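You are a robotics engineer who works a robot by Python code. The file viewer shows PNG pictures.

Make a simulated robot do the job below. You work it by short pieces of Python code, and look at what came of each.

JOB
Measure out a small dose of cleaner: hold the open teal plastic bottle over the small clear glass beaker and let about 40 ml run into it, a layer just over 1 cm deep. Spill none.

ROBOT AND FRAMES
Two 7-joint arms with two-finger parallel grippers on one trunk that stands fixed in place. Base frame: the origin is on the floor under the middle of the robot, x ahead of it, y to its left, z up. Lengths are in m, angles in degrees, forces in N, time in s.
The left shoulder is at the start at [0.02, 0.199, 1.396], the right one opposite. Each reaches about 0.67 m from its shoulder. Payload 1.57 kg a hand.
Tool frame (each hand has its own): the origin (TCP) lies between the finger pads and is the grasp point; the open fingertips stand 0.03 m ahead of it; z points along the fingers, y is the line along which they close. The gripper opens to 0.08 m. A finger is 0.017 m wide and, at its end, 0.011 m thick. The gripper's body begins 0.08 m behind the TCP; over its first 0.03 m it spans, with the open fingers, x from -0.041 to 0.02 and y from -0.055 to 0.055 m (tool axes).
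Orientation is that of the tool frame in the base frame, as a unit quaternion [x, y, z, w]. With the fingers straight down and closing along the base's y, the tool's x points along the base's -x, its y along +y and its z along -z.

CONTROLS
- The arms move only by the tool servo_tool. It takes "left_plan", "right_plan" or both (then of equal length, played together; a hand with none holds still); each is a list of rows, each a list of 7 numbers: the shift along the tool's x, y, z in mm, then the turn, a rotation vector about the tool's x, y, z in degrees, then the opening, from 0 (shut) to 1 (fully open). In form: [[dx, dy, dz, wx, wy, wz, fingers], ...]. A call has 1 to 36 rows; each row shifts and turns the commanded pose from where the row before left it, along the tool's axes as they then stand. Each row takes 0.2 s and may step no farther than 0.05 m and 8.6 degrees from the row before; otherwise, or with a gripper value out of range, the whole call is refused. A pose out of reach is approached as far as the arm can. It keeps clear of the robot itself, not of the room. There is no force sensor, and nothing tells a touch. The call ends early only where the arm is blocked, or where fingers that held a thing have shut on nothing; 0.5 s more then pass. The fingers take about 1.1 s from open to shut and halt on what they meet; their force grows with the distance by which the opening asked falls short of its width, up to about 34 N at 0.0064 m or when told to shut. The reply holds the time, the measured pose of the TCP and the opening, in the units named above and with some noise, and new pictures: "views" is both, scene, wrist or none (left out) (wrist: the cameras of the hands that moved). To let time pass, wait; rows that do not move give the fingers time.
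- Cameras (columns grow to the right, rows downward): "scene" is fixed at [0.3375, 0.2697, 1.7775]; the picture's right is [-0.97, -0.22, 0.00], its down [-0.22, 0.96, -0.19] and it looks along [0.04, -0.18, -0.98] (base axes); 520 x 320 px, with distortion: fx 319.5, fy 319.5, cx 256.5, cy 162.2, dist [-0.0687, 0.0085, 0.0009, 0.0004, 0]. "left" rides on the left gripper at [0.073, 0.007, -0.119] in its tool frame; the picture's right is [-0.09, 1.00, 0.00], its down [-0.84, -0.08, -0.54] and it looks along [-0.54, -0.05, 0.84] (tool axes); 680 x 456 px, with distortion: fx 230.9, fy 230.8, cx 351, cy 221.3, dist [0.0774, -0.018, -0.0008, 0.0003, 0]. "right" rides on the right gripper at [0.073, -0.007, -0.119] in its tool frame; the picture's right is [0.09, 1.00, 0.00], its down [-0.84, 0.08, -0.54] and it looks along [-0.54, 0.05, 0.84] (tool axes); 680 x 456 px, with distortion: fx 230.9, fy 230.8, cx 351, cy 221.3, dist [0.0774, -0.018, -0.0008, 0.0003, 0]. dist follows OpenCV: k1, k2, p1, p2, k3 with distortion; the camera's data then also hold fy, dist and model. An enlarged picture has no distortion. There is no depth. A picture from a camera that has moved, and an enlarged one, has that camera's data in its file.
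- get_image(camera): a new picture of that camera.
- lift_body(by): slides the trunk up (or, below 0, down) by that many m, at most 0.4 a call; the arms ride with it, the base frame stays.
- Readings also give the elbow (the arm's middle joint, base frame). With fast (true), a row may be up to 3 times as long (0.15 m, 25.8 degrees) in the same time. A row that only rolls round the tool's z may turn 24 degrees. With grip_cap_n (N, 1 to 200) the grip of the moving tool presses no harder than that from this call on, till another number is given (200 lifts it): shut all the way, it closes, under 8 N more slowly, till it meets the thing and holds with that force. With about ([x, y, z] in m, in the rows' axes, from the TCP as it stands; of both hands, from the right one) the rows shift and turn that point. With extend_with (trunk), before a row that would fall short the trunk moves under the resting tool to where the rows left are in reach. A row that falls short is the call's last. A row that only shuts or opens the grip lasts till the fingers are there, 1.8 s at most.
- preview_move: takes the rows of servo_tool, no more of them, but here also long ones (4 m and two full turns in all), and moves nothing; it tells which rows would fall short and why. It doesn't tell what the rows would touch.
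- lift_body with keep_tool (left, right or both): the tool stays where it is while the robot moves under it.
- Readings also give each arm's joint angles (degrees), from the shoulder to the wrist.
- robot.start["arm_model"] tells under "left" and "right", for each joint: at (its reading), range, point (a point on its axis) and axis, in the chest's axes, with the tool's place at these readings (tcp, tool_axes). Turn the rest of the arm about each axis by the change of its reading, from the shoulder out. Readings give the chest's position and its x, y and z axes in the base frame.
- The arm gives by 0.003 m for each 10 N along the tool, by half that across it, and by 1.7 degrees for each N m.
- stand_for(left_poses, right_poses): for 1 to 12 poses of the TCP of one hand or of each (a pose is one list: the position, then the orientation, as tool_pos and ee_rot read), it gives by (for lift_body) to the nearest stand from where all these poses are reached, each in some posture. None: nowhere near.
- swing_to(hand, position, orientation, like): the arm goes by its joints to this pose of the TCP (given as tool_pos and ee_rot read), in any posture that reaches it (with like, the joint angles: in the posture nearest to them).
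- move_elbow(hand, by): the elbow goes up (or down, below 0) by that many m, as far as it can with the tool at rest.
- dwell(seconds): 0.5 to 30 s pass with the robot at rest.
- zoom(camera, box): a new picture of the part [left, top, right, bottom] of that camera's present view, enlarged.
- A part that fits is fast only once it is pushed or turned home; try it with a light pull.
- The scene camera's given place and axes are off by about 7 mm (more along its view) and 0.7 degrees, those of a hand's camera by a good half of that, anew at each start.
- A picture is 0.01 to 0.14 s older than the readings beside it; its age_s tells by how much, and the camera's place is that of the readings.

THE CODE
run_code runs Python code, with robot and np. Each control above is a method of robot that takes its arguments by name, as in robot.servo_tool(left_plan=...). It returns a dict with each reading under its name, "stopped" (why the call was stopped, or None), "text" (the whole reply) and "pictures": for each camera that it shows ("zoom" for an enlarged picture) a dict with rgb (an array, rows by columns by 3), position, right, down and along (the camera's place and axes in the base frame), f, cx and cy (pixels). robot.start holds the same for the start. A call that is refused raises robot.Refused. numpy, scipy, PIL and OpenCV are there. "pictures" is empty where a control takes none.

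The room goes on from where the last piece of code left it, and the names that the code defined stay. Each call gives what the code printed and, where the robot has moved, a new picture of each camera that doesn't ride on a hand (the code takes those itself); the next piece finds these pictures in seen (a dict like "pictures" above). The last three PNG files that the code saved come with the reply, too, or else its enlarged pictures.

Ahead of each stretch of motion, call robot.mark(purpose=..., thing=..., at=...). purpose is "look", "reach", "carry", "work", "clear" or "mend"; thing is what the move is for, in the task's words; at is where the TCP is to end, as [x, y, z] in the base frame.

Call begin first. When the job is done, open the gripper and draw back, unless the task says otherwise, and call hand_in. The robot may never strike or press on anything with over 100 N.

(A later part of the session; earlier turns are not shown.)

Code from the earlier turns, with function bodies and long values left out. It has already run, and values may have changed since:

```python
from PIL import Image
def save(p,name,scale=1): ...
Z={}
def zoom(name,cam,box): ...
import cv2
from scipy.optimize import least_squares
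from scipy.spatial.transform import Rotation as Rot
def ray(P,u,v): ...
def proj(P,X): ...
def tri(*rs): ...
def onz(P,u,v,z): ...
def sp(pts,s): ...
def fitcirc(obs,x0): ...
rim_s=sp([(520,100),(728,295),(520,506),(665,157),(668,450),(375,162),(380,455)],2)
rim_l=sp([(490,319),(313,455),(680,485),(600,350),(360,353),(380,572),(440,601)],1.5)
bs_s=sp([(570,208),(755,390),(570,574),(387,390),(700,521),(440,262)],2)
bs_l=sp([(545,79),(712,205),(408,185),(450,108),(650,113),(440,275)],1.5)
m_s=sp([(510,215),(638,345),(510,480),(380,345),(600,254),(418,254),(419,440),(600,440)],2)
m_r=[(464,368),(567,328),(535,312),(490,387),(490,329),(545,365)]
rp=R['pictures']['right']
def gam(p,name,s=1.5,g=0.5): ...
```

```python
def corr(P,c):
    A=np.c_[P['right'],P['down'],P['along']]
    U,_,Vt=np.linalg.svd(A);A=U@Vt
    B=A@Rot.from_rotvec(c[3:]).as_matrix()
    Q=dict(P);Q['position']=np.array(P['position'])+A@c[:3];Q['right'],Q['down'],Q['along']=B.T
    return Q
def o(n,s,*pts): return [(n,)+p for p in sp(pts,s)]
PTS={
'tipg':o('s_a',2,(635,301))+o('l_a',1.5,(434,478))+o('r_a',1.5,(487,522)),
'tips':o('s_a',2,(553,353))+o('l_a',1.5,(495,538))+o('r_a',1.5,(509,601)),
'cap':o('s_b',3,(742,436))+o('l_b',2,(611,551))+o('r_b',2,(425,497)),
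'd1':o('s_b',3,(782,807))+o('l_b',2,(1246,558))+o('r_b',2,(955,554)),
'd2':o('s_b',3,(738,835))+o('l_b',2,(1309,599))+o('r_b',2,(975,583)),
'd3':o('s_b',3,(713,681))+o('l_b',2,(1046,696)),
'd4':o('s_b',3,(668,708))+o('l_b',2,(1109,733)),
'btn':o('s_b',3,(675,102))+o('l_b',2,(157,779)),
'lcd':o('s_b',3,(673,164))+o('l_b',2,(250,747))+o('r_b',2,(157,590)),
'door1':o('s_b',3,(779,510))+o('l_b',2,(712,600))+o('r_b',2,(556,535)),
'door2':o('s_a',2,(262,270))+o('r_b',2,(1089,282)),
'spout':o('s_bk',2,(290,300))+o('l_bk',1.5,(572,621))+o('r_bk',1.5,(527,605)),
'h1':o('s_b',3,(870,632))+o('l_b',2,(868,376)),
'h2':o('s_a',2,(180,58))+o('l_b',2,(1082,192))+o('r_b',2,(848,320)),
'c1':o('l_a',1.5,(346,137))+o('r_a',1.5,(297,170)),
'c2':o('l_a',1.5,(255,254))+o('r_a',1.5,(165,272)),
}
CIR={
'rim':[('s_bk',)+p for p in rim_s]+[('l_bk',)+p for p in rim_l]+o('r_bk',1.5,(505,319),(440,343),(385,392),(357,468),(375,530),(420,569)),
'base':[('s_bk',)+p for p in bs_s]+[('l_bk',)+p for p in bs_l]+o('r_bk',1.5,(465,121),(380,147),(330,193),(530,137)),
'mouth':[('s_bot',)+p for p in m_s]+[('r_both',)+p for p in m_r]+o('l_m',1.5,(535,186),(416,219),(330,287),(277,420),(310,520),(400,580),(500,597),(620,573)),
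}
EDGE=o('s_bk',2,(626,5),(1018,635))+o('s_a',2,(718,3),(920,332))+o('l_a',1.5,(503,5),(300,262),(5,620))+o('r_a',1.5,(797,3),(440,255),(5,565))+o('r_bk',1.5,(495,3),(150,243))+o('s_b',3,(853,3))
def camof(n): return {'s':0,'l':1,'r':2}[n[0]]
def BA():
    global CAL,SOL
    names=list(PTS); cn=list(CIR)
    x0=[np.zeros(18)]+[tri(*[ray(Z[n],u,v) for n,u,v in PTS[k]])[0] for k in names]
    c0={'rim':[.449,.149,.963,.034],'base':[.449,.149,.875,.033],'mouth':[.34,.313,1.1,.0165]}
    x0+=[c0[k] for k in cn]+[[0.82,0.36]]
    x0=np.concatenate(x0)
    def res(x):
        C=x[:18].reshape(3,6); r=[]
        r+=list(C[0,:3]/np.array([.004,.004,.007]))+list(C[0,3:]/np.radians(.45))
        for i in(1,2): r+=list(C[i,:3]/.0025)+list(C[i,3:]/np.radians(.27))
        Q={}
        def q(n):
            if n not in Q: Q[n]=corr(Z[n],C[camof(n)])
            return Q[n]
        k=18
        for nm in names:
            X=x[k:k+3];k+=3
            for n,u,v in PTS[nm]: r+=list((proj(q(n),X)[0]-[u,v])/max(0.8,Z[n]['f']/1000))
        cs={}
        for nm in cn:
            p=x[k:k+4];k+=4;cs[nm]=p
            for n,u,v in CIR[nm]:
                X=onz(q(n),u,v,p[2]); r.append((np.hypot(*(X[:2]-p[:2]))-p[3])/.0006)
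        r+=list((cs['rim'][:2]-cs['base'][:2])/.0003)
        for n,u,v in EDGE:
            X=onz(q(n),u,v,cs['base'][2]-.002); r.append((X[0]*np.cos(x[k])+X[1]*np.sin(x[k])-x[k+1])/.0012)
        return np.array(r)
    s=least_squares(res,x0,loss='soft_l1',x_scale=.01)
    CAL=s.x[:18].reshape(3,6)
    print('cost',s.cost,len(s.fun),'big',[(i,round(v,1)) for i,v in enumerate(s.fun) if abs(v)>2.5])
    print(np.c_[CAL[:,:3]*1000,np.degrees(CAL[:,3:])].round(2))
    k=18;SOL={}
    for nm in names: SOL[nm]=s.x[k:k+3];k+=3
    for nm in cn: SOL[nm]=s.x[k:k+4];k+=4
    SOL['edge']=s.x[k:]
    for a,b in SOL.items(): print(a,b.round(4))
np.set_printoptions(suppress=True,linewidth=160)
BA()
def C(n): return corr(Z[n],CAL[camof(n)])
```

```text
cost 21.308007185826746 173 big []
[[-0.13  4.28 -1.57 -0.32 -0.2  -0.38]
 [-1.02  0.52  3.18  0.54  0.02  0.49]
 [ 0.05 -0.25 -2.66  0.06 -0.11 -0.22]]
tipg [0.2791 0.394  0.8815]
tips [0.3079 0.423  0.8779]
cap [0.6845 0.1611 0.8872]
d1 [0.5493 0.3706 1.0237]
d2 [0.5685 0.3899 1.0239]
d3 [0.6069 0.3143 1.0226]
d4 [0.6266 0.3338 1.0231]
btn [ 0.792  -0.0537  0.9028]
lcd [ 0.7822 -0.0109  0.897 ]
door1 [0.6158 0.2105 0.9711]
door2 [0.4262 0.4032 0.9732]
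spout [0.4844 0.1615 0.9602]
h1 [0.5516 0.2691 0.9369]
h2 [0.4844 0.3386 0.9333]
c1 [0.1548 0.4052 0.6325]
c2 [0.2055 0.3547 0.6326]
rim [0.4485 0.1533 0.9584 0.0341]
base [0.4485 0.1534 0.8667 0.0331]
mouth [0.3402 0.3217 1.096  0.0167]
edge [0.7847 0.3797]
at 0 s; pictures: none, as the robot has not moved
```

```python
ZB=0.865
out_s=sp([(184,335),(195,270),(240,207),(320,155),(420,112),(520,83),(620,69),(700,75),(770,110),(825,175),(853,270),(845,355),(800,418),(720,470),(620,508),(520,535),(420,548),(340,545),(270,522),(215,462),(190,390)],2)
P=C('s_bot')
for zz in (0.98,1.0,1.02):
    X=np.array([onz(P,u,v,zz) for u,v in out_s])[:,:2]
    def res(p):
        d=X-p[:2];c,s=np.cos(p[2]),np.sin(p[2]);a=d@[c,s];b=d@[-s,c]
        return ((np.abs(a/p[3])**p[5]+np.abs(b/p[4])**p[5])**(1/p[5])-1)*.04
    s=least_squares(res,[.34,.32,.47,.05,.033,2.5]);print(zz,s.x.round(4),np.degrees(s.x[2]),np.abs(s.fun).max())
BH=s.x[2];BC=SOL['mouth'][:2]
prof=np.array([[0.004,.048,.031,2.6],[.01,.051,.0335,2.6],[.06,.051,.0335,2.6],[.10,.051,.0335,2.6],[.13,.051,.0335,2.6],[.15,.051,.0335,2.6],[.165,.049,.033,2.6],[.18,.041,.030,2.5],[.195,.031,.026,2.3],[.21,.021,.02,2.1],[.22,.017,.017,2],[.231,.0167,.0167,2]])
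def ring(h,a,b,n,N=80):
    t=np.linspace(0,2*np.pi,N);c,s=np.cos(t),np.sin(t)
    return np.c_[a*np.sign(c)*np.abs(c)**(2/n),b*np.sign(s)*np.abs(s)**(2/n),np.full(N,h)]
def draw(P,curves,name,s=1.5,g=0.7,col=(255,255,0)):
    im=cv2.resize((255*(P['rgb']/255.)**g).astype(np.uint8),None,fx=s,fy=s,interpolation=cv2.INTER_CUBIC)
    for c in curves:
        uv=(proj(P,c)+.5)*s-.5
        for u,v in uv:
            if abs(u)<5000 and abs(v)<5000: cv2.circle(im,(int(round(u)),int(round(v))),1,col,-1)
    Image.fromarray(im).save(name)
def bottle_curves(Rb,pb): return [ring(*p)@Rb.T+pb for p in prof]
Rb=Rot.from_euler('z',BH).as_matrix();pb=np.r_[BC,ZB]
draw(C('r_both'),bottle_curves(Rb,pb),'a.png',2);draw(C('l_both'),bottle_curves(Rb,pb),'b.png',2)
```

```text
0.98 [0.3407 0.3238 0.4855 0.0515 0.0326 2.5645] 27.81947184816452 0.0006898500973458522
1.0 [0.3405 0.3226 0.4855 0.0502 0.0318 2.5645] 27.81947214979557 0.0006898501117907863
1.02 [0.3404 0.3213 0.4855 0.0489 0.0309 2.5645] 27.819472461202185 0.0006898500979741406
at 0 s; pictures: a.png, b.png
```

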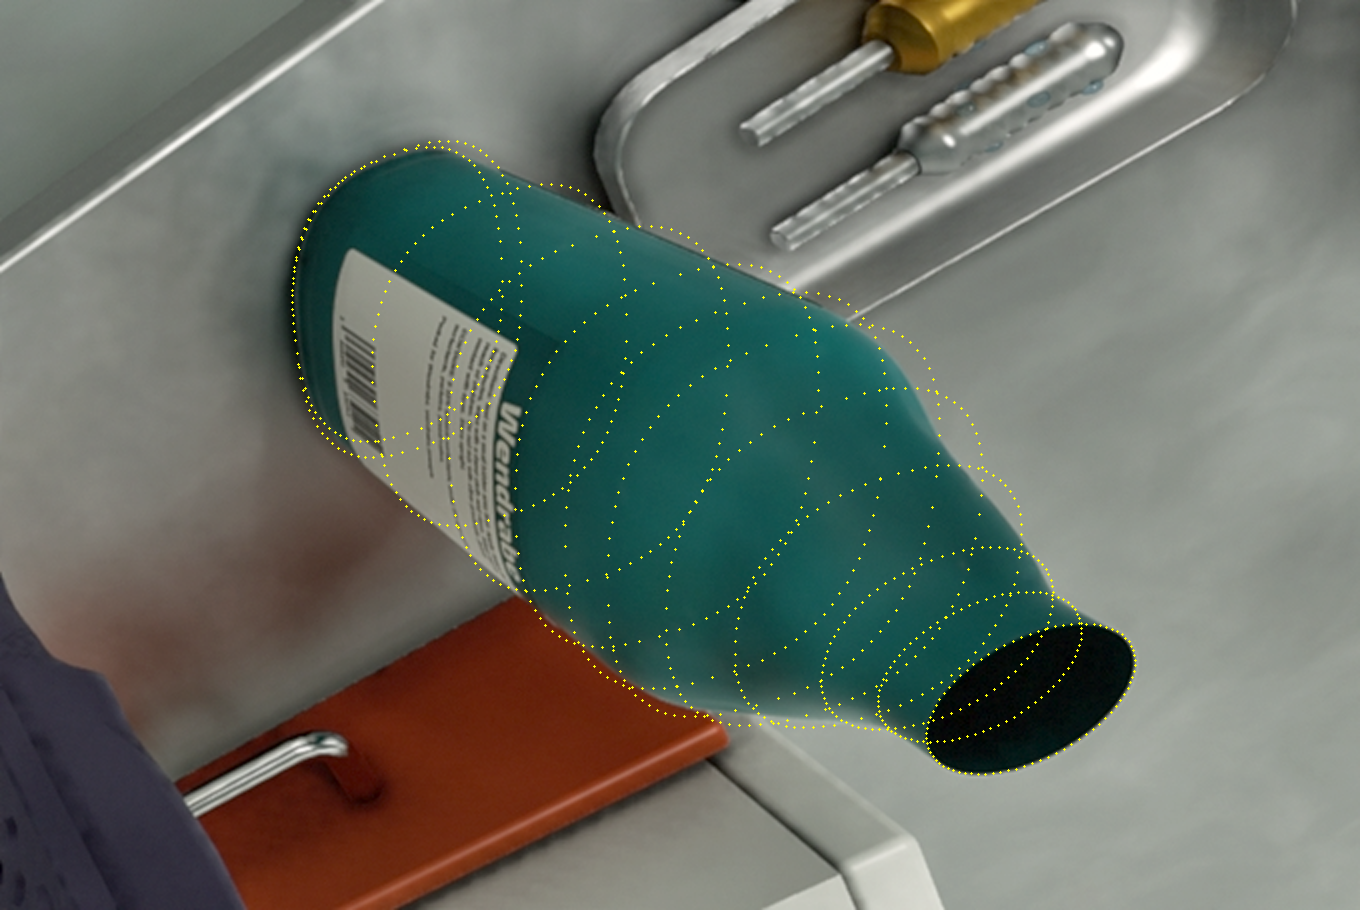

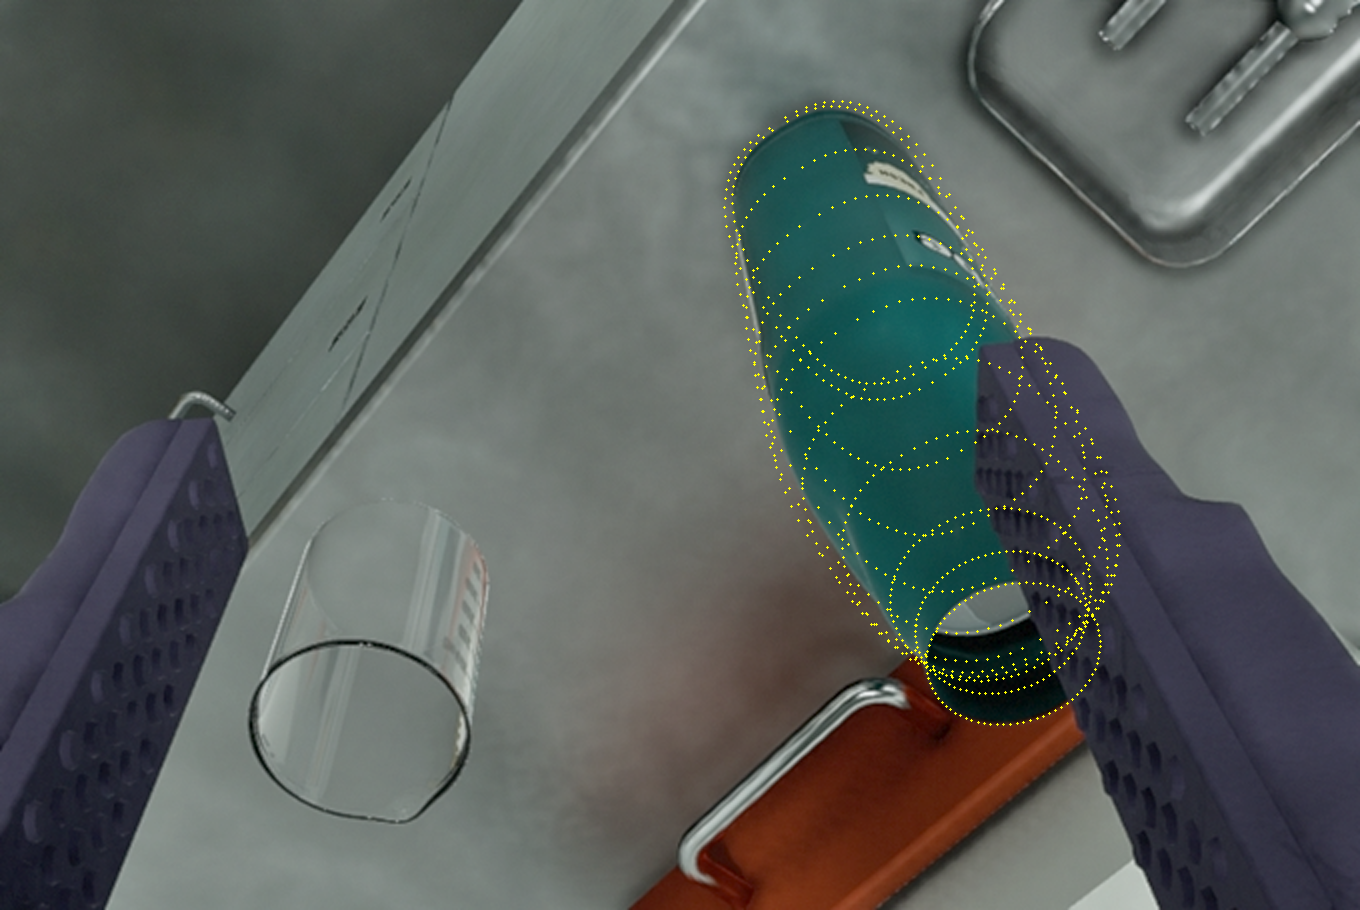

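```python
prof=np.array([[0.002,.046,.028,2.6],[.01,.049,.031,2.6],[.06,.049,.031,2.6],[.10,.049,.031,2.6],[.13,.049,.031,2.6],[.15,.049,.031,2.6],[.165,.045,.030,2.6],[.18,.036,.027,2.5],[.195,.029,.024,2.3],[.21,.020,.019,2.1],[.22,.0168,.0168,2],[.231,.0167,.0167,2]])
P=C('l_m')
for h in (.12,.13,.14,.145,.15,.16):
    X=np.array([onz(P,u,v,ZB+h) for u,v in sp([(305,326),(350,337),(400,339),(470,326),(530,305),(575,286)],1.5)])
    d=(X-pb)@Rb; print(h,((np.abs(d[:,0]/.049)**2.6+np.abs(d[:,1]/.031)**2.6)**(1/2.6)).round(3),d[:,1].round(3))
# interior voxels
def vox(w=.0012,st=.001):
    g=np.mgrid[-.05:.05:st*2,-.032:.032:st,0.003:.231:st].reshape(3,-1).T+[st,st/2,st/2]
    a=np.interp(g[:,2],prof[:,0],prof[:,1])-w;b=np.interp(g[:,2],prof[:,0],prof[:,2])-w;n=np.interp(g[:,2],prof[:,0],prof[:,3])
    g=g[np.abs(g[:,0]/a)**n+np.abs(g[:,1]/b)**n<1]
    return g+np.random.uniform(-st/2,st/2,g.shape),2*st**3*1e6
G,dv=vox()
print('cap',len(G)*dv,[(h,round((G[:,2]<h).sum()*dv)) for h in(.1,.12,.13,.14,.15,.16)])
def hold(th):
    t=np.radians(th);return (G[:,2]*np.cos(t)-G[:,1]*np.sin(t)<.231*np.cos(t)-.0155*np.sin(t)).sum()*dv
print([(t,round(hold(t))) for t in range(40,96,3)])
AM=robot.start['arm_model']
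def fk(hand,q,cz=1.3957):
    m=AM[hand];Rm=np.eye(3);t=np.zeros(3);pts=[]
    for i in range(7):
        p=np.array(m['point'][i]);a=np.array(m['axis'][i]);a/=np.linalg.norm(a)
        pts.append(Rm@p+t)
        Ri=Rot.from_rotvec(a*np.radians(q[i]-m['at'][i])).as_matrix()
        t=Rm@(p-Ri@p)+t;Rm=Rm@Ri
    off=np.array([0,0,cz])
    return Rm@np.array(m['tcp'])+t+off,Rm@np.array(m['tool_axes']).T,np.array(pts)+off
def ik(hand,p,Rm,q0,cz,w=1e-4):
    rg=np.array(AM[hand]['range'])
    def res(q):
        a,b,_=fk(hand,q,cz);return np.r_[(a-p)*5,Rot.from_matrix(b@Rm.T).as_rotvec(),w*(q-q0)]
    s=least_squares(res,np.clip(q0,rg[:,0]+1e-3,rg[:,1]-1e-3),bounds=(rg[:,0],rg[:,1]))
    return s.x,np.linalg.norm(s.fun[:6])
def toolR(head,pitch,roll):
    # z along heading, pitched down by pitch; roll 0 = tool x (camera) up
    h,p=np.radians([head,pitch]);z=np.array([np.cos(h)*np.cos(p),np.sin(h)*np.cos(p),-np.sin(p)]);y=np.array([np.sin(h),-np.cos(h),0]);x=np.cross(y,z)
    return np.c_[x,y,z]@Rot.from_euler('z',roll,degrees=True).as_matrix()
BK=SOL['rim'][:3].copy()
for cz in (1.3957,1.3,1.25,1.2):
  for pit in (0,15,30):
    pg=np.r_[BC,ZB+.11]
    q,e=ik('left',pg,toolR(27.8,pit,0),np.array([0,40,0,80,0,0,0.]),cz)
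    print(cz,pit,q.round(0),round(e,3),fk('left',q,cz)[2][3].round(3))
```

```text
0.12 [1.471 1.495 1.509 1.515 1.516 1.519] [-0.027 -0.024 -0.02  -0.014 -0.008 -0.003]
0.13 [1.331 1.35  1.362 1.366 1.367 1.37 ] [-0.026 -0.023 -0.019 -0.013 -0.007 -0.003]
0.14 [1.193 1.207 1.215 1.216 1.218 1.222] [-0.024 -0.021 -0.017 -0.011 -0.006 -0.002]
0.145 [1.124 1.136 1.142 1.142 1.143 1.148] [-0.023 -0.02  -0.017 -0.011 -0.005 -0.001]
0.15 [1.057 1.065 1.069 1.067 1.069 1.073] [-0.022 -0.02  -0.016 -0.01  -0.005 -0.001]
0.16 [0.924 0.925 0.923 0.918 0.92  0.925] [-0.021 -0.018 -0.015 -0.009 -0.004  0.   ]
cap 918.7280000000001 [(0.1, 472), (0.12, 569), (0.13, 618), (0.14, 667), (0.15, 716), (0.16, 763)]
[(40, 908), (43, 906), (46, 903), (49, 900), (52, 896), (55, 890), (58, 882), (61, 871), (64, 856), (67, 836), (70, 808), (73, 770), (76, 714), (79, 626), (82, 506), (85, 379), (88, 254), (91, 137), (94, 44)]
1.3957 0 [  4.  22. -52.  47. -89. -72. -31.] 0.0 [0.052 0.268 1.167]
1.3957 15 [ -8.  28. -36.  77. -75. -54. -57.] 0.0 [0.011 0.299 1.177]
1.3957 30 [ -7.  38. -38.  93. -43. -55. -78.] 0.0 [0.018 0.335 1.197]
1.3 0 [-16.  30. -28.  94. -86. -60. -62.] 0.0 [-0.017  0.308  1.089]
1.3 15 [-17.  38. -28. 110. -57. -61. -82.] 0.0 [-0.016  0.338  1.107]
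1.3 30 [ -6.  54. -37. 120. -26. -71. -87.] 0.0 [0.024 0.382 1.144]
1.25 0 [-22.  31. -20. 110. -80. -56. -75.] 0.0 [-0.036  0.313  1.046]
1.25 15 [-17.  46. -27. 124. -48. -69. -89.] 0.0 [-0.008  0.363  1.077]
1.25 30 [ -3.  61. -36. 132. -18. -79. -90.] 0.0 [0.034 0.401 1.119]
1.2 0 [-24.  34. -16. 124. -69. -58. -88.] 0.0 [-0.041  0.326  1.005]
1.2 15 [-13.  55. -28. 136. -38. -79. -93.] 0.0 [0.008 0.387 1.051]
1.2 30 [  2.  67. -34. 141.  -8. -87. -92.] 0.0 [0.046 0.414 1.096]
at 0 s; pictures: none, as the robot has not moved
```

```python
HD=27.8
Rg=toolR(HD,0,0); fw=Rg[:,2]; sd=Rg[:,1]; UP=np.array([0,0,1.])
pg=np.r_[BC,ZB+.10]
pre=pg-.085*fw+.085*UP
q0=np.array(robot.start['left_joint angles'])
cz=1.2957
for seed in ([-16,40,-28,94,-86,-60,-62],[-16,40,-28,94,94,60,118]):
    q1,e=ik('left',pre,Rg,np.array(seed,float),cz);print(q1.round(0),e)
    for s in np.linspace(0,1,11):
        p,Rm,J=fk('left',q0+(q1-q0)*s,cz);print('  ',round(s,1),p.round(3),Rm[:,2].round(2),'elb',J[3].round(2),'wr',J[5].round(2))
def pose(r,h): return np.array(r[h+'_tool_pos']),Rot.from_quat(r[h+'_ee_rot']).as_matrix()
def rows(p,Rm,path,g):
    out=[]
    for i,(p2,R2) in enumerate(path):
        out.append([*map(float,Rm.T@(p2-p)*1000),*map(float,np.degrees(Rot.from_matrix(Rm.T@R2).as_rotvec())),float(g if np.isscalar(g) else g[i])]);p,Rm=p2,R2
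    return out
def ease(N,a=.25):
    t=(np.arange(N)+.5)/N;v=np.minimum(1,np.minimum(t,1-t)/a);return np.cumsum(v)/v.sum()
def line(p,Rm,p2,R2,N,a=.25):
    w=Rot.from_matrix(Rm.T@R2).as_rotvec()
    return [(p+(p2-p)*s,Rm@Rot.from_rotvec(w*s).as_matrix()) for s in ease(N,a)]
pl,Rl=pose(robot.start,'left');pr,Rr=pose(robot.start,'right')
path=line(pl,Rl,pre+.1*UP,Rg,26)
print(robot.preview_move(left_plan=rows(pl,Rl,path,1))['text'])
q=q0
for p,Rm in path[::2]+line(pre+.1*UP,Rg,pg+.1*UP,Rg,4):
    q,e=ik('left',p,Rm,q,1.3957);J=fk('left',q)[2];print(q.round(0),round(e,3),J[3].round(2),J[5].round(2),Rm[:,2].round(2))
```

```text
[-34.  36. -31. 127. -86. -73. -79.] 4.489014081444305e-05
   0.0 [0.238 0.255 1.121] [ 0. -0. -1.] elb [0.1  0.43 1.29] wr [0.24 0.26 1.33]
   0.1 [0.278 0.261 1.092] [ 0.16  0.08 -0.98] elb [0.11 0.42 1.26] wr [0.25 0.24 1.3 ]
   0.2 [0.313 0.264 1.067] [ 0.31  0.14 -0.94] elb [0.12 0.41 1.24] wr [0.25 0.23 1.26]
   0.3 [0.339 0.265 1.047] [ 0.45  0.19 -0.87] elb [0.11 0.4  1.21] wr [0.24 0.23 1.23]
   0.4 [0.357 0.266 1.032] [ 0.58  0.23 -0.78] elb [0.11 0.4  1.19] wr [0.24 0.22 1.2 ]
   0.5 [0.364 0.268 1.023] [ 0.68  0.28 -0.67] elb [0.09 0.39 1.16] wr [0.22 0.21 1.16]
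   0.6 [0.362 0.272 1.018] [ 0.76  0.34 -0.55] elb [0.06 0.38 1.14] wr [0.2  0.2  1.13]
   0.7 [0.349 0.278 1.019] [ 0.82  0.39 -0.42] elb [0.03 0.37 1.12] wr [0.18 0.2  1.11]
   0.8 [0.327 0.284 1.025] [ 0.85  0.44 -0.28] elb [0.   0.35 1.11] wr [0.15 0.19 1.08]
   0.9 [0.298 0.286 1.036] [ 0.87  0.47 -0.14] elb [-0.04  0.34  1.11] wr [0.12 0.19 1.06]
   1.0 [0.265 0.282 1.05 ] [0.88 0.47 0.  ] elb [-0.07  0.33  1.12] wr [0.08 0.18 1.05]
[-34.  36. -31. 127.  94.  73. 101.] 4.487911745238375e-05
   0.0 [0.238 0.255 1.121] [ 0. -0. -1.] elb [0.1  0.43 1.29] wr [0.24 0.26 1.33]
   0.1 [0.249 0.183 1.098] [ 0.02 -0.3  -0.96] elb [0.11 0.42 1.26] wr [0.25 0.24 1.3 ]
   0.2 [0.255 0.114 1.093] [ 0.03 -0.57 -0.82] elb [0.12 0.41 1.24] wr [0.25 0.23 1.26]
   0.3 [0.262 0.059 1.104] [ 0.08 -0.79 -0.6 ] elb [0.11 0.4  1.21] wr [0.24 0.23 1.23]
   0.4 [0.276 0.024 1.124] [ 0.19 -0.92 -0.35] elb [0.11 0.4  1.19] wr [0.24 0.22 1.2 ]
   0.5 [0.299 0.014 1.144] [ 0.37 -0.92 -0.1 ] elb [0.09 0.39 1.16] wr [0.22 0.21 1.16]
   0.6 [0.324 0.032 1.154] [ 0.58 -0.81  0.1 ] elb [0.06 0.38 1.14] wr [0.2  0.2  1.13]
   0.7 [0.345 0.076 1.147] [ 0.8  -0.57  0.19] elb [0.04 0.37 1.12] wr [0.18 0.2  1.11]
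   0.8 [0.348 0.138 1.123] [ 0.95 -0.25  0.19] elb [0.   0.35 1.11] wr [0.15 0.19 1.08]
   0.9 [0.323 0.211 1.086] [0.99 0.11 0.1 ] elb [-0.04  0.34  1.11] wr [0.12 0.19 1.06]
   1.0 [0.265 0.282 1.05 ] [0.88 0.47 0.  ] elb [-0.07  0.33  1.12] wr [0.08 0.18 1.05]
left hand would fall short: row 11, 12, 13, 14, 15, 16, 17, 18, 19, 20, 21, 22, 23, 24 (row 11: the arm would meet the robot's body; short by 0.003 m and 6.0 degrees; another posture of the arm reaches the last pose; with extend_with the robot looks for a place from which the rows are in reach)
[  74.   76.  -63.  134.   95. -101.   58.] 0.0 [0.1  0.43 1.39] [0.24 0.26 1.43] [-0.    0.01 -1.  ]
[  75.   73.  -65.  134.   93. -105.   57.] 0.0 [0.11 0.42 1.38] [0.24 0.24 1.43] [-0.01  0.07 -1.  ]
[  76.   66.  -68.  134.   90. -112.   55.] 0.0 [0.14 0.41 1.38] [0.25 0.22 1.42] [-0.03  0.19 -0.98]
[  86.   59.  -84.  134.   86. -115.   53.] 0.0 [0.17 0.39 1.39] [0.25 0.18 1.4 ] [-0.02  0.38 -0.93]
[  95.   49. -102.  135.   82. -115.   51.] 0.0 [0.19 0.36 1.41] [0.24 0.15 1.37] [ 0.03  0.55 -0.83]
[ 100.   39. -116.  135.   79. -115.   49.] 0.0 [0.22 0.33 1.42] [0.22 0.12 1.34] [ 0.12  0.69 -0.71]
[ 101.   27. -128.  135.   75. -115.   49.] 0.0 [0.24 0.29 1.42] [0.2  0.1  1.31] [ 0.23  0.79 -0.57]
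[ 100.   15. -139.  135.   72. -115.   49.] 0.0 [0.26 0.24 1.42] [0.18 0.1  1.27] [ 0.37  0.83 -0.43]
[  98.    5. -147.  134.   71. -115.   45.] 0.061 [0.26 0.21 1.41] [0.16 0.1  1.24] [ 0.52  0.81 -0.28]
[  98.    1. -147.  134.   71. -115.   35.] 0.24 [0.26 0.19 1.41] [0.15 0.09 1.24] [ 0.66  0.73 -0.16]
[ 100.   -2. -147.  136.   70. -115.   25.] 0.396 [0.26 0.18 1.41] [0.14 0.09 1.25] [ 0.78  0.62 -0.07]
[ 101.   -4. -147.  139.   69. -115.   18.] 0.493 [0.26 0.17 1.42] [0.13 0.09 1.25] [ 0.85  0.53 -0.02]
[ 102.   -6. -147.  140.   69. -115.   15.] 0.539 [0.26 0.16 1.42] [0.13 0.09 1.26] [ 0.88  0.47 -0.  ]
[  26.   55. -103.  122.  -60. -115.  -62.] 0.0 [0.08 0.38 1.25] [0.09 0.19 1.14] [0.88 0.47 0.  ]
[  27.   53. -100.  111.  -56. -108.  -55.] 0.0 [0.09 0.37 1.25] [0.12 0.2  1.11] [0.88 0.47 0.  ]
[  28.   50.  -99.   99.  -52. -102.  -49.] 0.0 [0.1  0.36 1.24] [0.14 0.22 1.08] [0.88 0.47 0.  ]
[ 28.  48. -98.  92. -51. -98. -46.] 0.0 [0.1  0.36 1.23] [0.15 0.22 1.07] [0.88 0.47 0.  ]
at 0 s; pictures: scene
```

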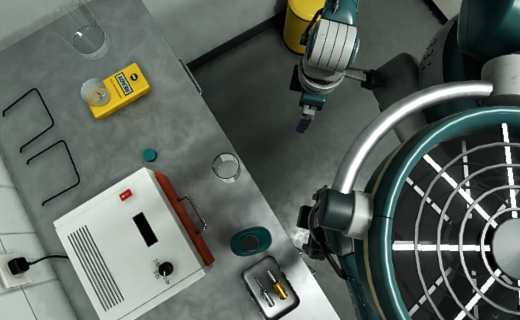

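```python
DZ=.10
pre=pg-.10*fw+.045*UP
N=26
S=ease(N)
def sm(x): x=np.clip(x,0,1);return x*x*(3-2*x)
pathL=[(pl+(pre+DZ*UP-pl)*s,toolR(HD,90-65*s**1.5,-152.2*(1-s))) for s in S]
rl=rows(pl,Rl,pathL,1);print(max(np.linalg.norm(r[3:6]) for r in rl))
def pourpose(th,lip,hl=.131):
    Rm=toolR(HD,0,th);return lip-Rm@np.array([hl,.0167,0]),Rm
lip=BK-.01*sd+.02*UP
rest=[(pg,Rg),(pg+.04*UP,Rg),pourpose(45,lip+.09*UP),pourpose(75,lip),pourpose(95,lip)]
full=pathL+[(p+DZ*UP,Rm) for p,Rm in rest]
print(robot.preview_move(left_plan=rows(pl,Rl,full,1)))
HP=np.array([[x,y,z] for x in(-.009,.009) for y in(-.051,-.04,.04,.051) for z in(.03,0,-.04)]+[[x,y,z] for x in(-.041,.02) for y in(-.06,0,.06) for z in(-.08,-.11)]+[[x,y,z] for x in(.05,.1) for y in(-.03,.03) for z in(-.1,-.14)])
BP=np.vstack([ring(h,*[np.interp(h,prof[:,0],prof[:,k]) for k in(1,2,3)]) for h in np.arange(.002,.232,.005)])
from scipy.spatial import cKDTree
tree=cKDTree(BP@Rb.T+pb)
q=q0
for i,(p,Rm) in enumerate(full):
    q,e=ik('left',p,Rm,q,1.3957);J=fk('left',q)[2]
    if i%3==0 or i>23: print(i,q.round(0),round(e,3),J[3].round(2),J[5].round(2),round(tree.query(HP@Rm.T+p)[0].min(),3))
print('pre clearance',tree.query(HP@pathL[-1][1].T+pre)[0].min())
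phi=68;f2=np.array([np.cos(np.radians(phi)),np.sin(np.radians(phi)),0])
Rv=toolR(phi,50,180);Cc=np.r_[BK[:2],1.04]-.28*f2;pv=Cc-Rv@np.array([.073,-.007,-.119]);print(pv)
pathR=line(pr,Rr,pv+DZ*UP,Rv,N)
print(robot.preview_move(left_plan=rl,right_plan=rows(pr,Rr,pathR,1))['text'])
q=np.array(robot.start['right_joint angles'])
for p,Rm in pathR[::5]:
    q,e=ik('right',p,Rm,q,1.3957);J=fk('right',q)[2];print(q.round(0),round(e,3),J[3].round(2),J[5].round(2))
def handcam(h,p,Rm):
    s=1 if h=='left' else -1
    return dict(position=p+Rm@[.073,.007*s,-.119],right=Rm@[-.092*s,.9957,0],down=Rm@[-.8367,-.077*s,-.5422],along=Rm@[-.54,-.05*s,.8403],f=230.9,cx=351,cy=221.3,dist=[0.0774,-0.018,-0.0008,0.0003,0],rgb=rp['rgb'])
def circ(c,r,z,N=90): t=np.linspace(0,2*np.pi,N);return np.c_[c[0]+r*np.cos(t),c[1]+r*np.sin(t),np.full(N,z)]
pp,Rp=pourpose(75,lip)
Rtb=Rg.T@Rb;ptb=Rg.T@(pb-pg)
draw(handcam('right',pv,Rv),[circ(BK,.034,.958),circ(BK,.033,ZB)]+bottle_curves(Rp@Rtb,pp+Rp@ptb)+[HP@Rp.T+pp],'a.png',2)
print('hands',cKDTree(HP@Rp.T+pp).query(HP@Rv.T+pv)[0].min())
```

```text
9.021191202399427
{'stopped': None, 'text': 'left hand would fall short: row 10, 11, 12, 13, 14, 15, 16, 17, 18, 19, 20, 21, 22, 23, 24, 25, 26, 27, 28, 29, 30 (row 10: joint 4 at its end (1 is at the shoulder); short by 0.004 m and 6.0 degrees; another posture of the arm reaches the last pose; with extend_with the robot looks for a place from which the rows are in reach)', 'left hand would fall short': 'row 10, 11, 12, 13, 14, 15, 16, 17, 18, 19, 20, 21, 22, 23, 24, 25, 26, 27, 28, 29, 30 (row 10: joint 4 at its end (1 is at the shoulder); short by 0.004 m and 6.0 degrees; another posture of the arm reaches the last pose; with extend_with the robot looks for a place from which the rows are in reach)', 'pictures':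 {}}
0 [  74.   76.  -63.  134.   95. -101.   57.] 0.0 [0.1  0.43 1.39] [0.24 0.26 1.43] 0.125
3 [ 73.  77. -64. 135.  93. -99.  48.] 0.0 [0.1  0.43 1.38] [0.23 0.26 1.42] 0.114
6 [ 71.  79. -66. 140.  86. -96.  30.] 0.0 [0.09 0.43 1.38] [0.22 0.25 1.41] 0.096
9 [ 67.  79. -68. 144.  74. -93.  11.] 0.029 [0.09 0.43 1.38] [0.21 0.24 1.39] 0.083
12 [ 58.  76. -67. 144.  61. -94. -10.] 0.126 [0.09 0.42 1.36] [0.21 0.23 1.36] 0.074
15 [ 49.  69. -72. 144.  38. -99. -27.] 0.21 [0.11 0.41 1.33] [0.2  0.21 1.32] 0.07
18 [  21.   60.  -74.  144.  -13. -106.  -48.] 0.181 [0.08 0.39 1.27] [0.13 0.18 1.24] 0.067
21 [   2.   62.  -67.  144.  -37. -100.  -69.] 0.031 [0.03 0.4  1.26] [0.09 0.19 1.22] 0.065
24 [   1.   61.  -72.  140.  -45. -101.  -75.] 0.0 [0.03 0.4  1.26] [0.08 0.19 1.2 ] 0.064
25 [   1.   60.  -72.  140.  -45. -101.  -75.] 0.0 [0.03 0.39 1.26] [0.08 0.19 1.2 ] 0.064
26 [ 12.  47. -75.  92. -62. -88. -52.] 0.0 [0.06 0.36 1.22] [0.15 0.22 1.07] 0.015
27 [ 12.  53. -73. 105. -60. -90. -59.] 0.0 [0.06 0.38 1.24] [0.15 0.22 1.11] 0.024
28 [  25.   36.  -80.   89.  -55.  -91. -108.] 0.0 [0.11 0.32 1.21] [0.21 0.16 1.09] 0.039
29 [  25.   37.  -86.   83.  -54.  -91. -129.] 0.0 [0.11 0.32 1.21] [0.2  0.18 1.06] 0.025
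30 [  30.   43.  -88.   99.  -50.  -96. -156.] 0.0 [0.12 0.34 1.23] [0.2  0.18 1.11] 0.023
pre clearance 0.03332155630168221
[0.38669265 0.01907042 0.99576421]
left hand would fall short: row 10, 11, 12, 13, 14, 15, 16, 17, 18, 19, 20, 21, 22, 23, 24, 25, 26 (row 10: joint 4 at its end (1 is at the shoulder); short by 0.004 m and 6.0 degrees; another posture of the arm reaches the last pose; with extend_with the robot looks for a place from which the rows are in reach)
right hand would fall short: row 7, 8, 9, 10, 11, 12, 13, 14, 15, 16, 17, 18, 19, 20, 21, 22, 23, 24, 25, 26 (row 7: the arm would meet the robot's body; short by 0.01 m and 5.0 degrees; another posture of the arm reaches the last pose; with extend_with the robot looks for a place from which the rows are in reach)
[ 84.   2. -81.  92.  84. -99.  88.] 0.0 [ 0.26 -0.18  1.38] [0.29 0.04 1.41]
[ 83.   6. -83.  97.  79. -93.  80.] 0.0 [ 0.26 -0.2   1.37] [0.29 0.02 1.39]
[ 79.  15. -87. 103.  69. -80.  62.] 0.0 [ 0.25 -0.23  1.35] [ 0.29 -0.02  1.36]
[ 75.  23. -90. 104.  62. -63.  41.] 0.0 [ 0.24 -0.27  1.33] [ 0.3  -0.05  1.32]
[ 70.  28. -92.  97.  65. -45.  13.] 0.0 [ 0.23 -0.29  1.32] [ 0.32 -0.09  1.27]
[ 68.  29. -93.  92.  72. -38.  -4.] 0.0 [ 0.23 -0.29  1.31] [ 0.34 -0.11  1.26]
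hands 0.07429008167529007
at 0 s; pictures: scene, a.png
```

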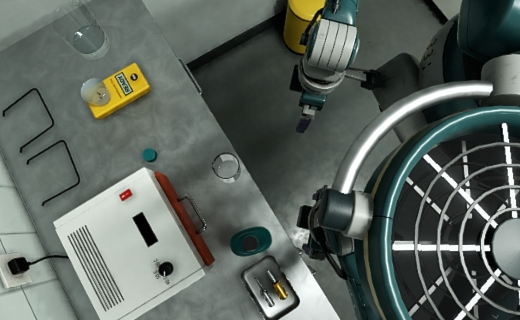

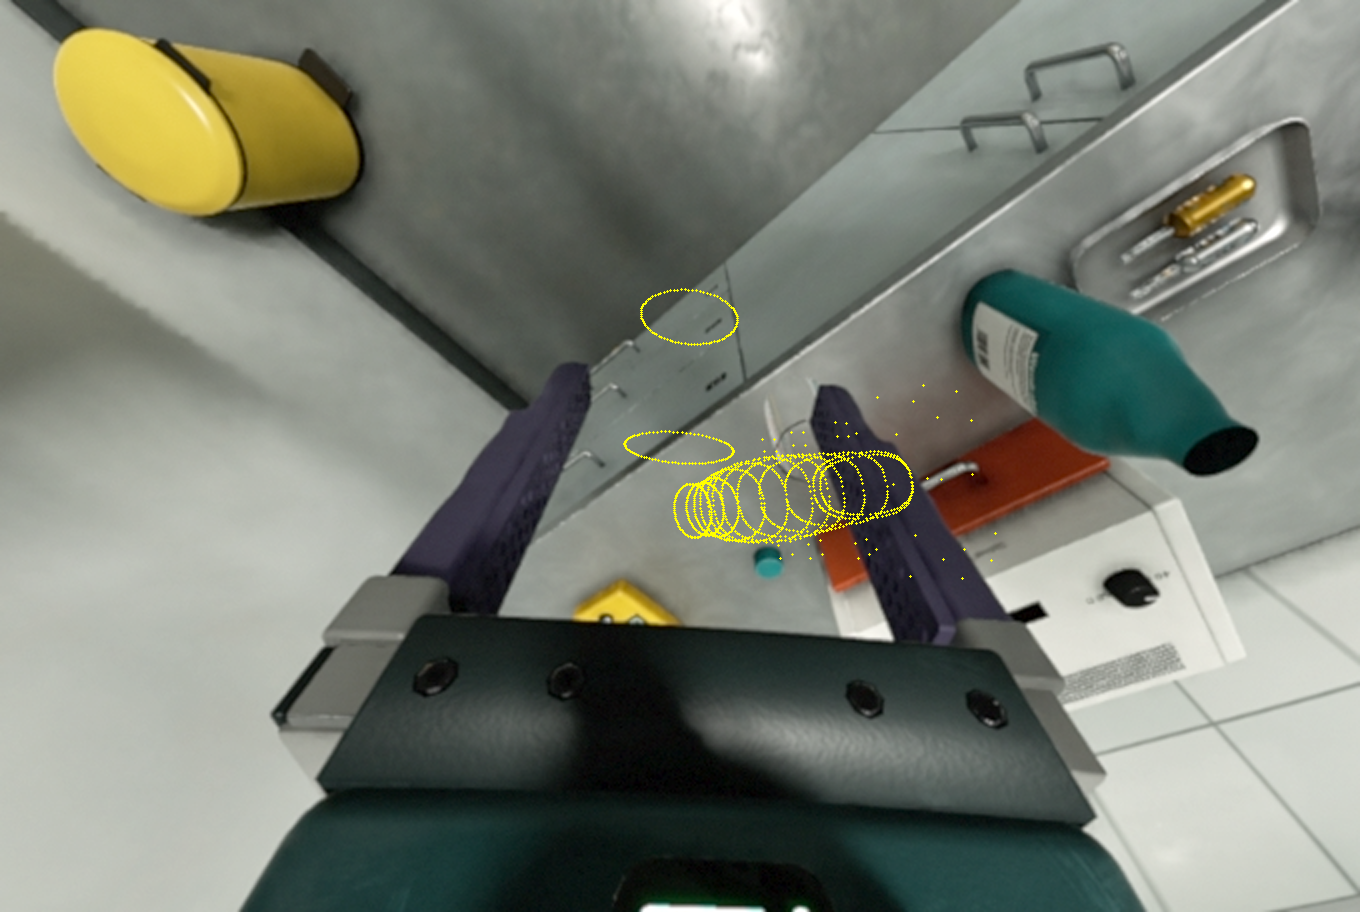

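```python
DZ=.06
pre=pg-.10*fw+.02*UP
def resample(fun,N,a=.2):
    u=np.linspace(0,1,400);ps=[fun(x) for x in u]
    d=[max(np.linalg.norm(ps[i+1][0]-ps[i][0])/.03,np.degrees(Rot.from_matrix(ps[i][1].T@ps[i+1][1]).magnitude())/8.) for i in range(399)]
    c=np.r_[0,np.cumsum(d)];return [fun(float(np.interp(s*c[-1],c,u))) for s in ease(N,a)]
N=28
def fL(s):
    p=pl+(pre+DZ*UP-pl)*s;p[2]=pl[2]+(pre[2]+DZ-pl[2])*(1-(1-s)**1.8)
    return p,toolR(HD,90-70*s**2,-152.2*(1-s))
pathL=resample(fL,N)
rl=rows(pl,Rl,pathL,1);print(max(np.linalg.norm(r[3:6]) for r in rl))
full=pathL+[(p+DZ*UP,Rm) for p,Rm in rest]
print(robot.preview_move(left_plan=rows(pl,Rl,full,1))['text'])
q=q0
for i,(p,Rm) in enumerate(full):
    q,e=ik('left',p,Rm,q,1.3957);J=fk('left',q)[2]
    if i%3==0 or i>26: print(i,q.round(0),round(e,3),J[3].round(2),J[5].round(2),round(tree.query(HP@Rm.T+p-DZ*UP)[0].min(),3))
pathR=line(pr,Rr,pv+DZ*UP,Rv,N)
print(robot.preview_move(right_plan=rows(pr,Rr,pathR,1))['text'])
print(robot.preview_move(left_plan=rl,right_plan=rows(pr,Rr,pathR,1))['text'])
```

```text
7.647118864357046
every row is in reach
0 [  74.   76.  -63.  134.   95. -101.   57.] 0.0 [0.1  0.43 1.39] [0.24 0.26 1.43] 0.086
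3 [ 71.  77. -66. 135.  91. -97.  46.] 0.0 [0.1  0.43 1.38] [0.24 0.26 1.41] 0.07
6 [ 65.  78. -71. 137.  80. -90.  26.] 0.0 [0.09 0.43 1.37] [0.23 0.26 1.37] 0.04
9 [ 59.  78. -77. 139.  64. -84.   8.] 0.0 [0.09 0.43 1.36] [0.21 0.25 1.33] 0.018
12 [ 54.  77. -84. 142.  44. -81.  -5.] 0.0 [0.09 0.43 1.35] [0.19 0.24 1.3 ] 0.006
15 [ 48.  73. -93. 143.  20. -83. -15.] 0.0 [0.09 0.42 1.33] [0.16 0.22 1.26] 0.01
18 [  43.   67. -102.  140.   -4.  -90.  -25.] 0.0 [0.1  0.41 1.31] [0.13 0.21 1.22] 0.021
21 [  39.   59. -112.  132.  -23. -100.  -35.] 0.0 [0.1  0.39 1.28] [0.1  0.19 1.17] 0.028
24 [  36.   51. -118.  121.  -34. -109.  -43.] 0.0 [0.11 0.37 1.25] [0.08 0.19 1.13] 0.032
27 [  36.   48. -120.  117.  -36. -112.  -46.] 0.0 [0.11 0.36 1.24] [0.08 0.18 1.12] 0.033
28 [  35.   37. -117.   76.  -39. -102.  -31.] 0.0 [0.13 0.32 1.22] [0.15 0.22 1.03] 0.009
29 [  41.   45. -117.   92.  -41. -106.  -38.] 0.0 [0.13 0.35 1.25] [0.15 0.22 1.07] 0.009
30 [  46.   25. -122.   74.  -27. -103.  -83.] 0.0 [0.17 0.28 1.23] [0.21 0.16 1.05] 0.012
31 [  44.   23. -129.   66.  -22. -101. -103.] 0.0 [0.17 0.27 1.22] [0.2  0.18 1.02] 0.007
32 [  56.   28. -135.   85.  -18. -109. -126.] 0.0 [0.19 0.29 1.26] [0.2  0.18 1.07] 0.016
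right hand would fall short: row 6, 7, 8, 9, 10, 11, 12, 13, 14, 15, 16, 17, 18, 19, 20, 21, 22, 23, 24, 25 (row 6: the arm would meet the robot's body; short by 0.004 m and 2.0 degrees; another posture of the arm reaches the last pose; with extend_with the robot looks for a place from which the rows are in reach)
right hand would fall short: row 6, 7, 8, 9, 10, 11, 12, 13, 14, 15, 16, 17, 18, 19, 20, 21, 22, 23, 24, 25 (row 6: the arm would meet the robot's body; short by 0.004 m and 2.0 degrees; another posture of the arm reaches the last pose; with extend_with the robot looks for a place from which the rows are in reach)
at 0 s; pictures: scene
```

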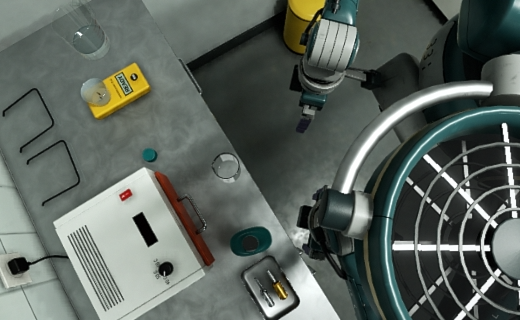

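```python
pre=pg-.105*fw+.02*UP
def fL(s):
    p=pl+(pre+DZ*UP-pl)*s**2;p[2]=pl[2]+(pre[2]+DZ-pl[2])*(1-(1-s)**1.8)
    p=p+.04*sd*np.sin(np.pi*s)**1.5
    return p,toolR(HD,90-70*s**2.2,-152.2*(1-s))
pathL=resample(lambda s:fL(min(s,1-1e-9)),N)
rl=rows(pl,Rl,pathL,1);print(max(np.linalg.norm(r[3:6]) for r in rl))
full=pathL+[(p+DZ*UP,Rm) for p,Rm in rest]
print(robot.preview_move(left_plan=rows(pl,Rl,full,1))['text'])
print([round(tree.query(HP@Rm.T+p-DZ*UP)[0].min(),3) for p,Rm in pathL])
def fR(s): return pr+(pv+DZ*UP-pr)*s,toolR(phi,90-40*(1-(1-s)**2),180+phi*(1-s**2))
pathR=resample(fR,N)
print(robot.preview_move(left_plan=rl,right_plan=rows(pr,Rr,pathR,1))['text'])
print([round(cKDTree(HP@a[1].T+a[0]).query(HP@b[1].T+b[0])[0].min(),3) for a,b in zip(pathL,pathR)])
print([round(cKDTree(circ(BK,.034,.958)).query(HP@b[1].T+b[0]-DZ*UP)[0].min(),3) for b in pathR])
```

```text
7.691573336155639
every row is in reach
[np.float64(0.086), np.float64(0.082), np.float64(0.077), np.float64(0.07), np.float64(0.062), np.float64(0.051), np.float64(0.043), np.float64(0.038), np.float64(0.033), np.float64(0.029), np.float64(0.029), np.float64(0.032), np.float64(0.035), np.float64(0.039), np.float64(0.042), np.float64(0.043), np.float64(0.044), np.float64(0.043), np.float64(0.043), np.float64(0.042), np.float64(0.041), np.float64(0.04), np.float64(0.039), np.float64(0.038), np.float64(0.037), np.float64(0.037), np.float64(0.037), np.float64(0.037)]
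right hand would fall short: row 5, 6, 7, 8, 9, 10, 11, 12, 13, 14, 15, 16, 17, 18, 19, 20, 21, 22, 23, 24, 25 (row 5: the arm would meet the robot's body; short by 0.004 m and 2.0 degrees; another posture of the arm reaches the last pose; with extend_with the robot looks for a place from which the rows are in reach)
[np.float64(0.102), np.float64(0.102), np.float64(0.101), np.float64(0.1), np.float64(0.1), np.float64(0.101), np.float64(0.104), np.float64(0.109), np.float64(0.116), np.float64(0.125), np.float64(0.129), np.float64(0.129), np.float64(0.127), np.float64(0.122), np.float64(0.12), np.float64(0.121), np.float64(0.124), np.float64(0.129), np.float64(0.136), np.float64(0.144), np.float64(0.153), np.float64(0.163), np.float64(0.169), np.float64(0.174), np.float64(0.178), np.float64(0.181), np.float64(0.182), np.float64(0.183)]
[np.float64(0.196), np.float64(0.194), np.float64(0.192), np.float64(0.188), np.float64(0.183), np.float64(0.177), np.float64(0.171), np.float64(0.165), np.float64(0.158), np.float64(0.152), np.float64(0.146), np.float64(0.141), np.float64(0.135), np.float64(0.13), np.float64(0.126), np.float64(0.121), np.float64(0.117), np.float64(0.114), np.float64(0.11), np.float64(0.107), np.float64(0.105), np.float64(0.103), np.float64(0.1), np.float64(0.098), np.float64(0.096), np.float64(0.095), np.float64(0.094), np.float64(0.094)]
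at 0 s; pictures: scene
```

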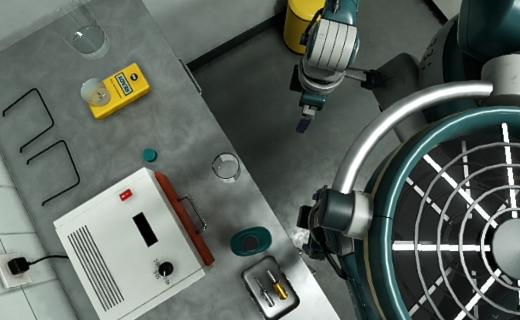

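```python
def pv_(h,p,Rm,path): return robot.preview_move(**{h+'_plan':rows(p,Rm,path,1)})['text'][:170]
for nm,d in dict(xp=[.05,0,0],xm=[-.05,0,0],ym=[0,-.08,0],zm=[0,0,-.1]).items():
    print(nm,pv_('right',pr,Rr,[(pr+d,Rr)]))
print('yaw',pv_('right',pr,Rr,[(pr,toolR(phi,90,180))]))
print('tilt',pv_('right',pr,Rr,[(pr,toolR(phi,50,180+phi))]))
for b in ([0,-.03,0],[0,-.05,0],[.03,0,0],[0,0,.03],[0,-.03,.03],[-.02,-.02,0]):
    def fR(s): return pr+(pv+DZ*UP-pr)*s+np.array(b)*np.sin(np.pi*s),toolR(phi,90-40*s,180+phi*(1-s))
    t=robot.preview_move(right_plan=rows(pr,Rr,resample(fR,N),1))['text'];print(b,t[t.find('('):][:100] if '(' in t else t)
```

```text
xp every row is in reach
xm right hand would fall short: row 1 (row 1: the arm would meet the robot's body; short by 0.028 m and 0.0 degrees; the last pose is in reach with the trunk moved by -0.05 
ym every row is in reach
zm right hand would fall short: row 1 (row 1: the arm would meet the robot's body; short by 0.078 m and 0.0 degrees; another posture of the arm reaches the last pose; with e
yaw every row is in reach
tilt right hand would fall short: row 1 (row 1: the arm would meet the robot's body; short by 0.0 m and 32.0 degrees; the last pose is in reach with the trunk moved by 0.05 m;
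[0, -0.03, 0] every row is in reach
[0, -0.05, 0] every row is in reach
[0.03, 0, 0] every row is in reach
[0, 0, 0.03] every row is in reach
[0, -0.03, 0.03] every row is in reach
[-0.02, -0.02, 0] (row 6: the arm would meet the robot's body; short by 0.007 m and 3.0 degrees; another posture of th
at 0 s; pictures: scene
```

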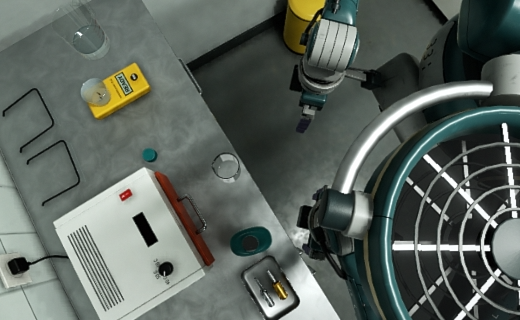

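```python
def fR(s): return pr+(pv+DZ*UP-pr)*s+np.array([.012,-.025,0])*np.sin(np.pi*s),toolR(phi,90-40*s,180+phi*(1-s))
rr=rows(pr,Rr,resample(fR,13),1);print(max(np.linalg.norm(r[3:6]) for r in rr))
t=robot.preview_move(right_plan=rr)['text'];print(t)
assert t.startswith('every')
robot.mark(purpose='look',thing='small clear glass beaker',at=(pv+DZ*UP).tolist())
r=robot.servo_tool(right_plan=rr);print(r['stopped'],r['right_tool_pos'])
assert not r['stopped']
robot.mark(purpose='reach',thing='open teal plastic bottle',at=pg.tolist())
r=robot.lift_body(by=-DZ);print(r['text'])
p,Rm=pose(r,'left')
rl=rows(p,Rm,[(a-DZ*UP,b) for a,b in pathL],1)
t=robot.preview_move(left_plan=rl)['text'];print(t)
assert t.startswith('every')
r=robot.servo_tool(left_plan=rl,views='wrist');print(r['text'],r['stopped'])
Z['l_1']=r['pictures']['left'];Z['r_1']=robot.get_image(camera='right')['pictures']['right']
cur=[circ(BK,.034,.958),circ(BK,.033,ZB)]+bottle_curves(Rb,pb)
draw(C('l_1'),cur,'a.png',2);draw(C('r_1'),cur,'b.png',2)
```

```text
7.540138808299393
every row is in reach
None [0.389, 0.0208, 1.0568]
t: 4.5
left_tool_pos: [0.237, 0.2553, 1.1608]
left_ee_rot: [-0.001, 1.0, 0.0, 0.001]
left_finger_gap: 0.0799
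left_joint angles: [75.6, 76.0, -64.1, 134.4, 95.9, -100.8, 58.2]
left_elbow: [0.0993, 0.4253, 1.3275]
right_tool_pos: [0.3901, 0.0197, 0.9961]
right_ee_rot: [-0.526, 0.779, 0.19, 0.284]
right_finger_gap: 0.0799
right_joint angles: [59.3, 25.9, -87.8, 84.6, 70.0, -37.0, -10.7]
right_elbow: [0.2137, -0.2808, 1.2183]
trunk travel left (down, up): [-0.711, 0.529]
chest position: [0.0002, 0.0001, 1.3353]
chest axes: [[1.0, 0.0, 0.0], [0.0, 1.0, 0.0], [0.0, 0.0, 1.0]]
every row is in reach
t: 10.5
left_tool_pos: [0.2496, 0.2729, 0.9856]
left_ee_rot: [0.796, 0.196, 0.556, -0.138]
left_finger_gap: 0.0799
left_joint angles: [29.0, 49.3, -112.0, 116.9, -40.6, -110.0, -49.9]
left_elbow: [0.0951, 0.3665, 1.178]
right_tool_pos: [0.3899, 0.0198, 0.9956]
right_ee_rot: [-0.526, 0.779, 0.189, 0.283]
right_finger_gap: 0.0799
right_joint angles: [59.1, 25.7, -87.8, 84.2, 70.0, -36.8, -11.0]
right_elbow: [0.2165, -0.2766, 1.222]
left joints allow a turn about the tool's z of: [130.0, -240.0]
trunk travel left (down, up): [-0.711, 0.529]
chest position: [0.0006, 0.0003, 1.3365]
chest axes: [[1.0, 0.0, 0.0001], [0.0, 1.0, 0.0], [-0.0001, 0.0, 1.0]] None
at 10 s; pictures: scene, a.png, b.png
```

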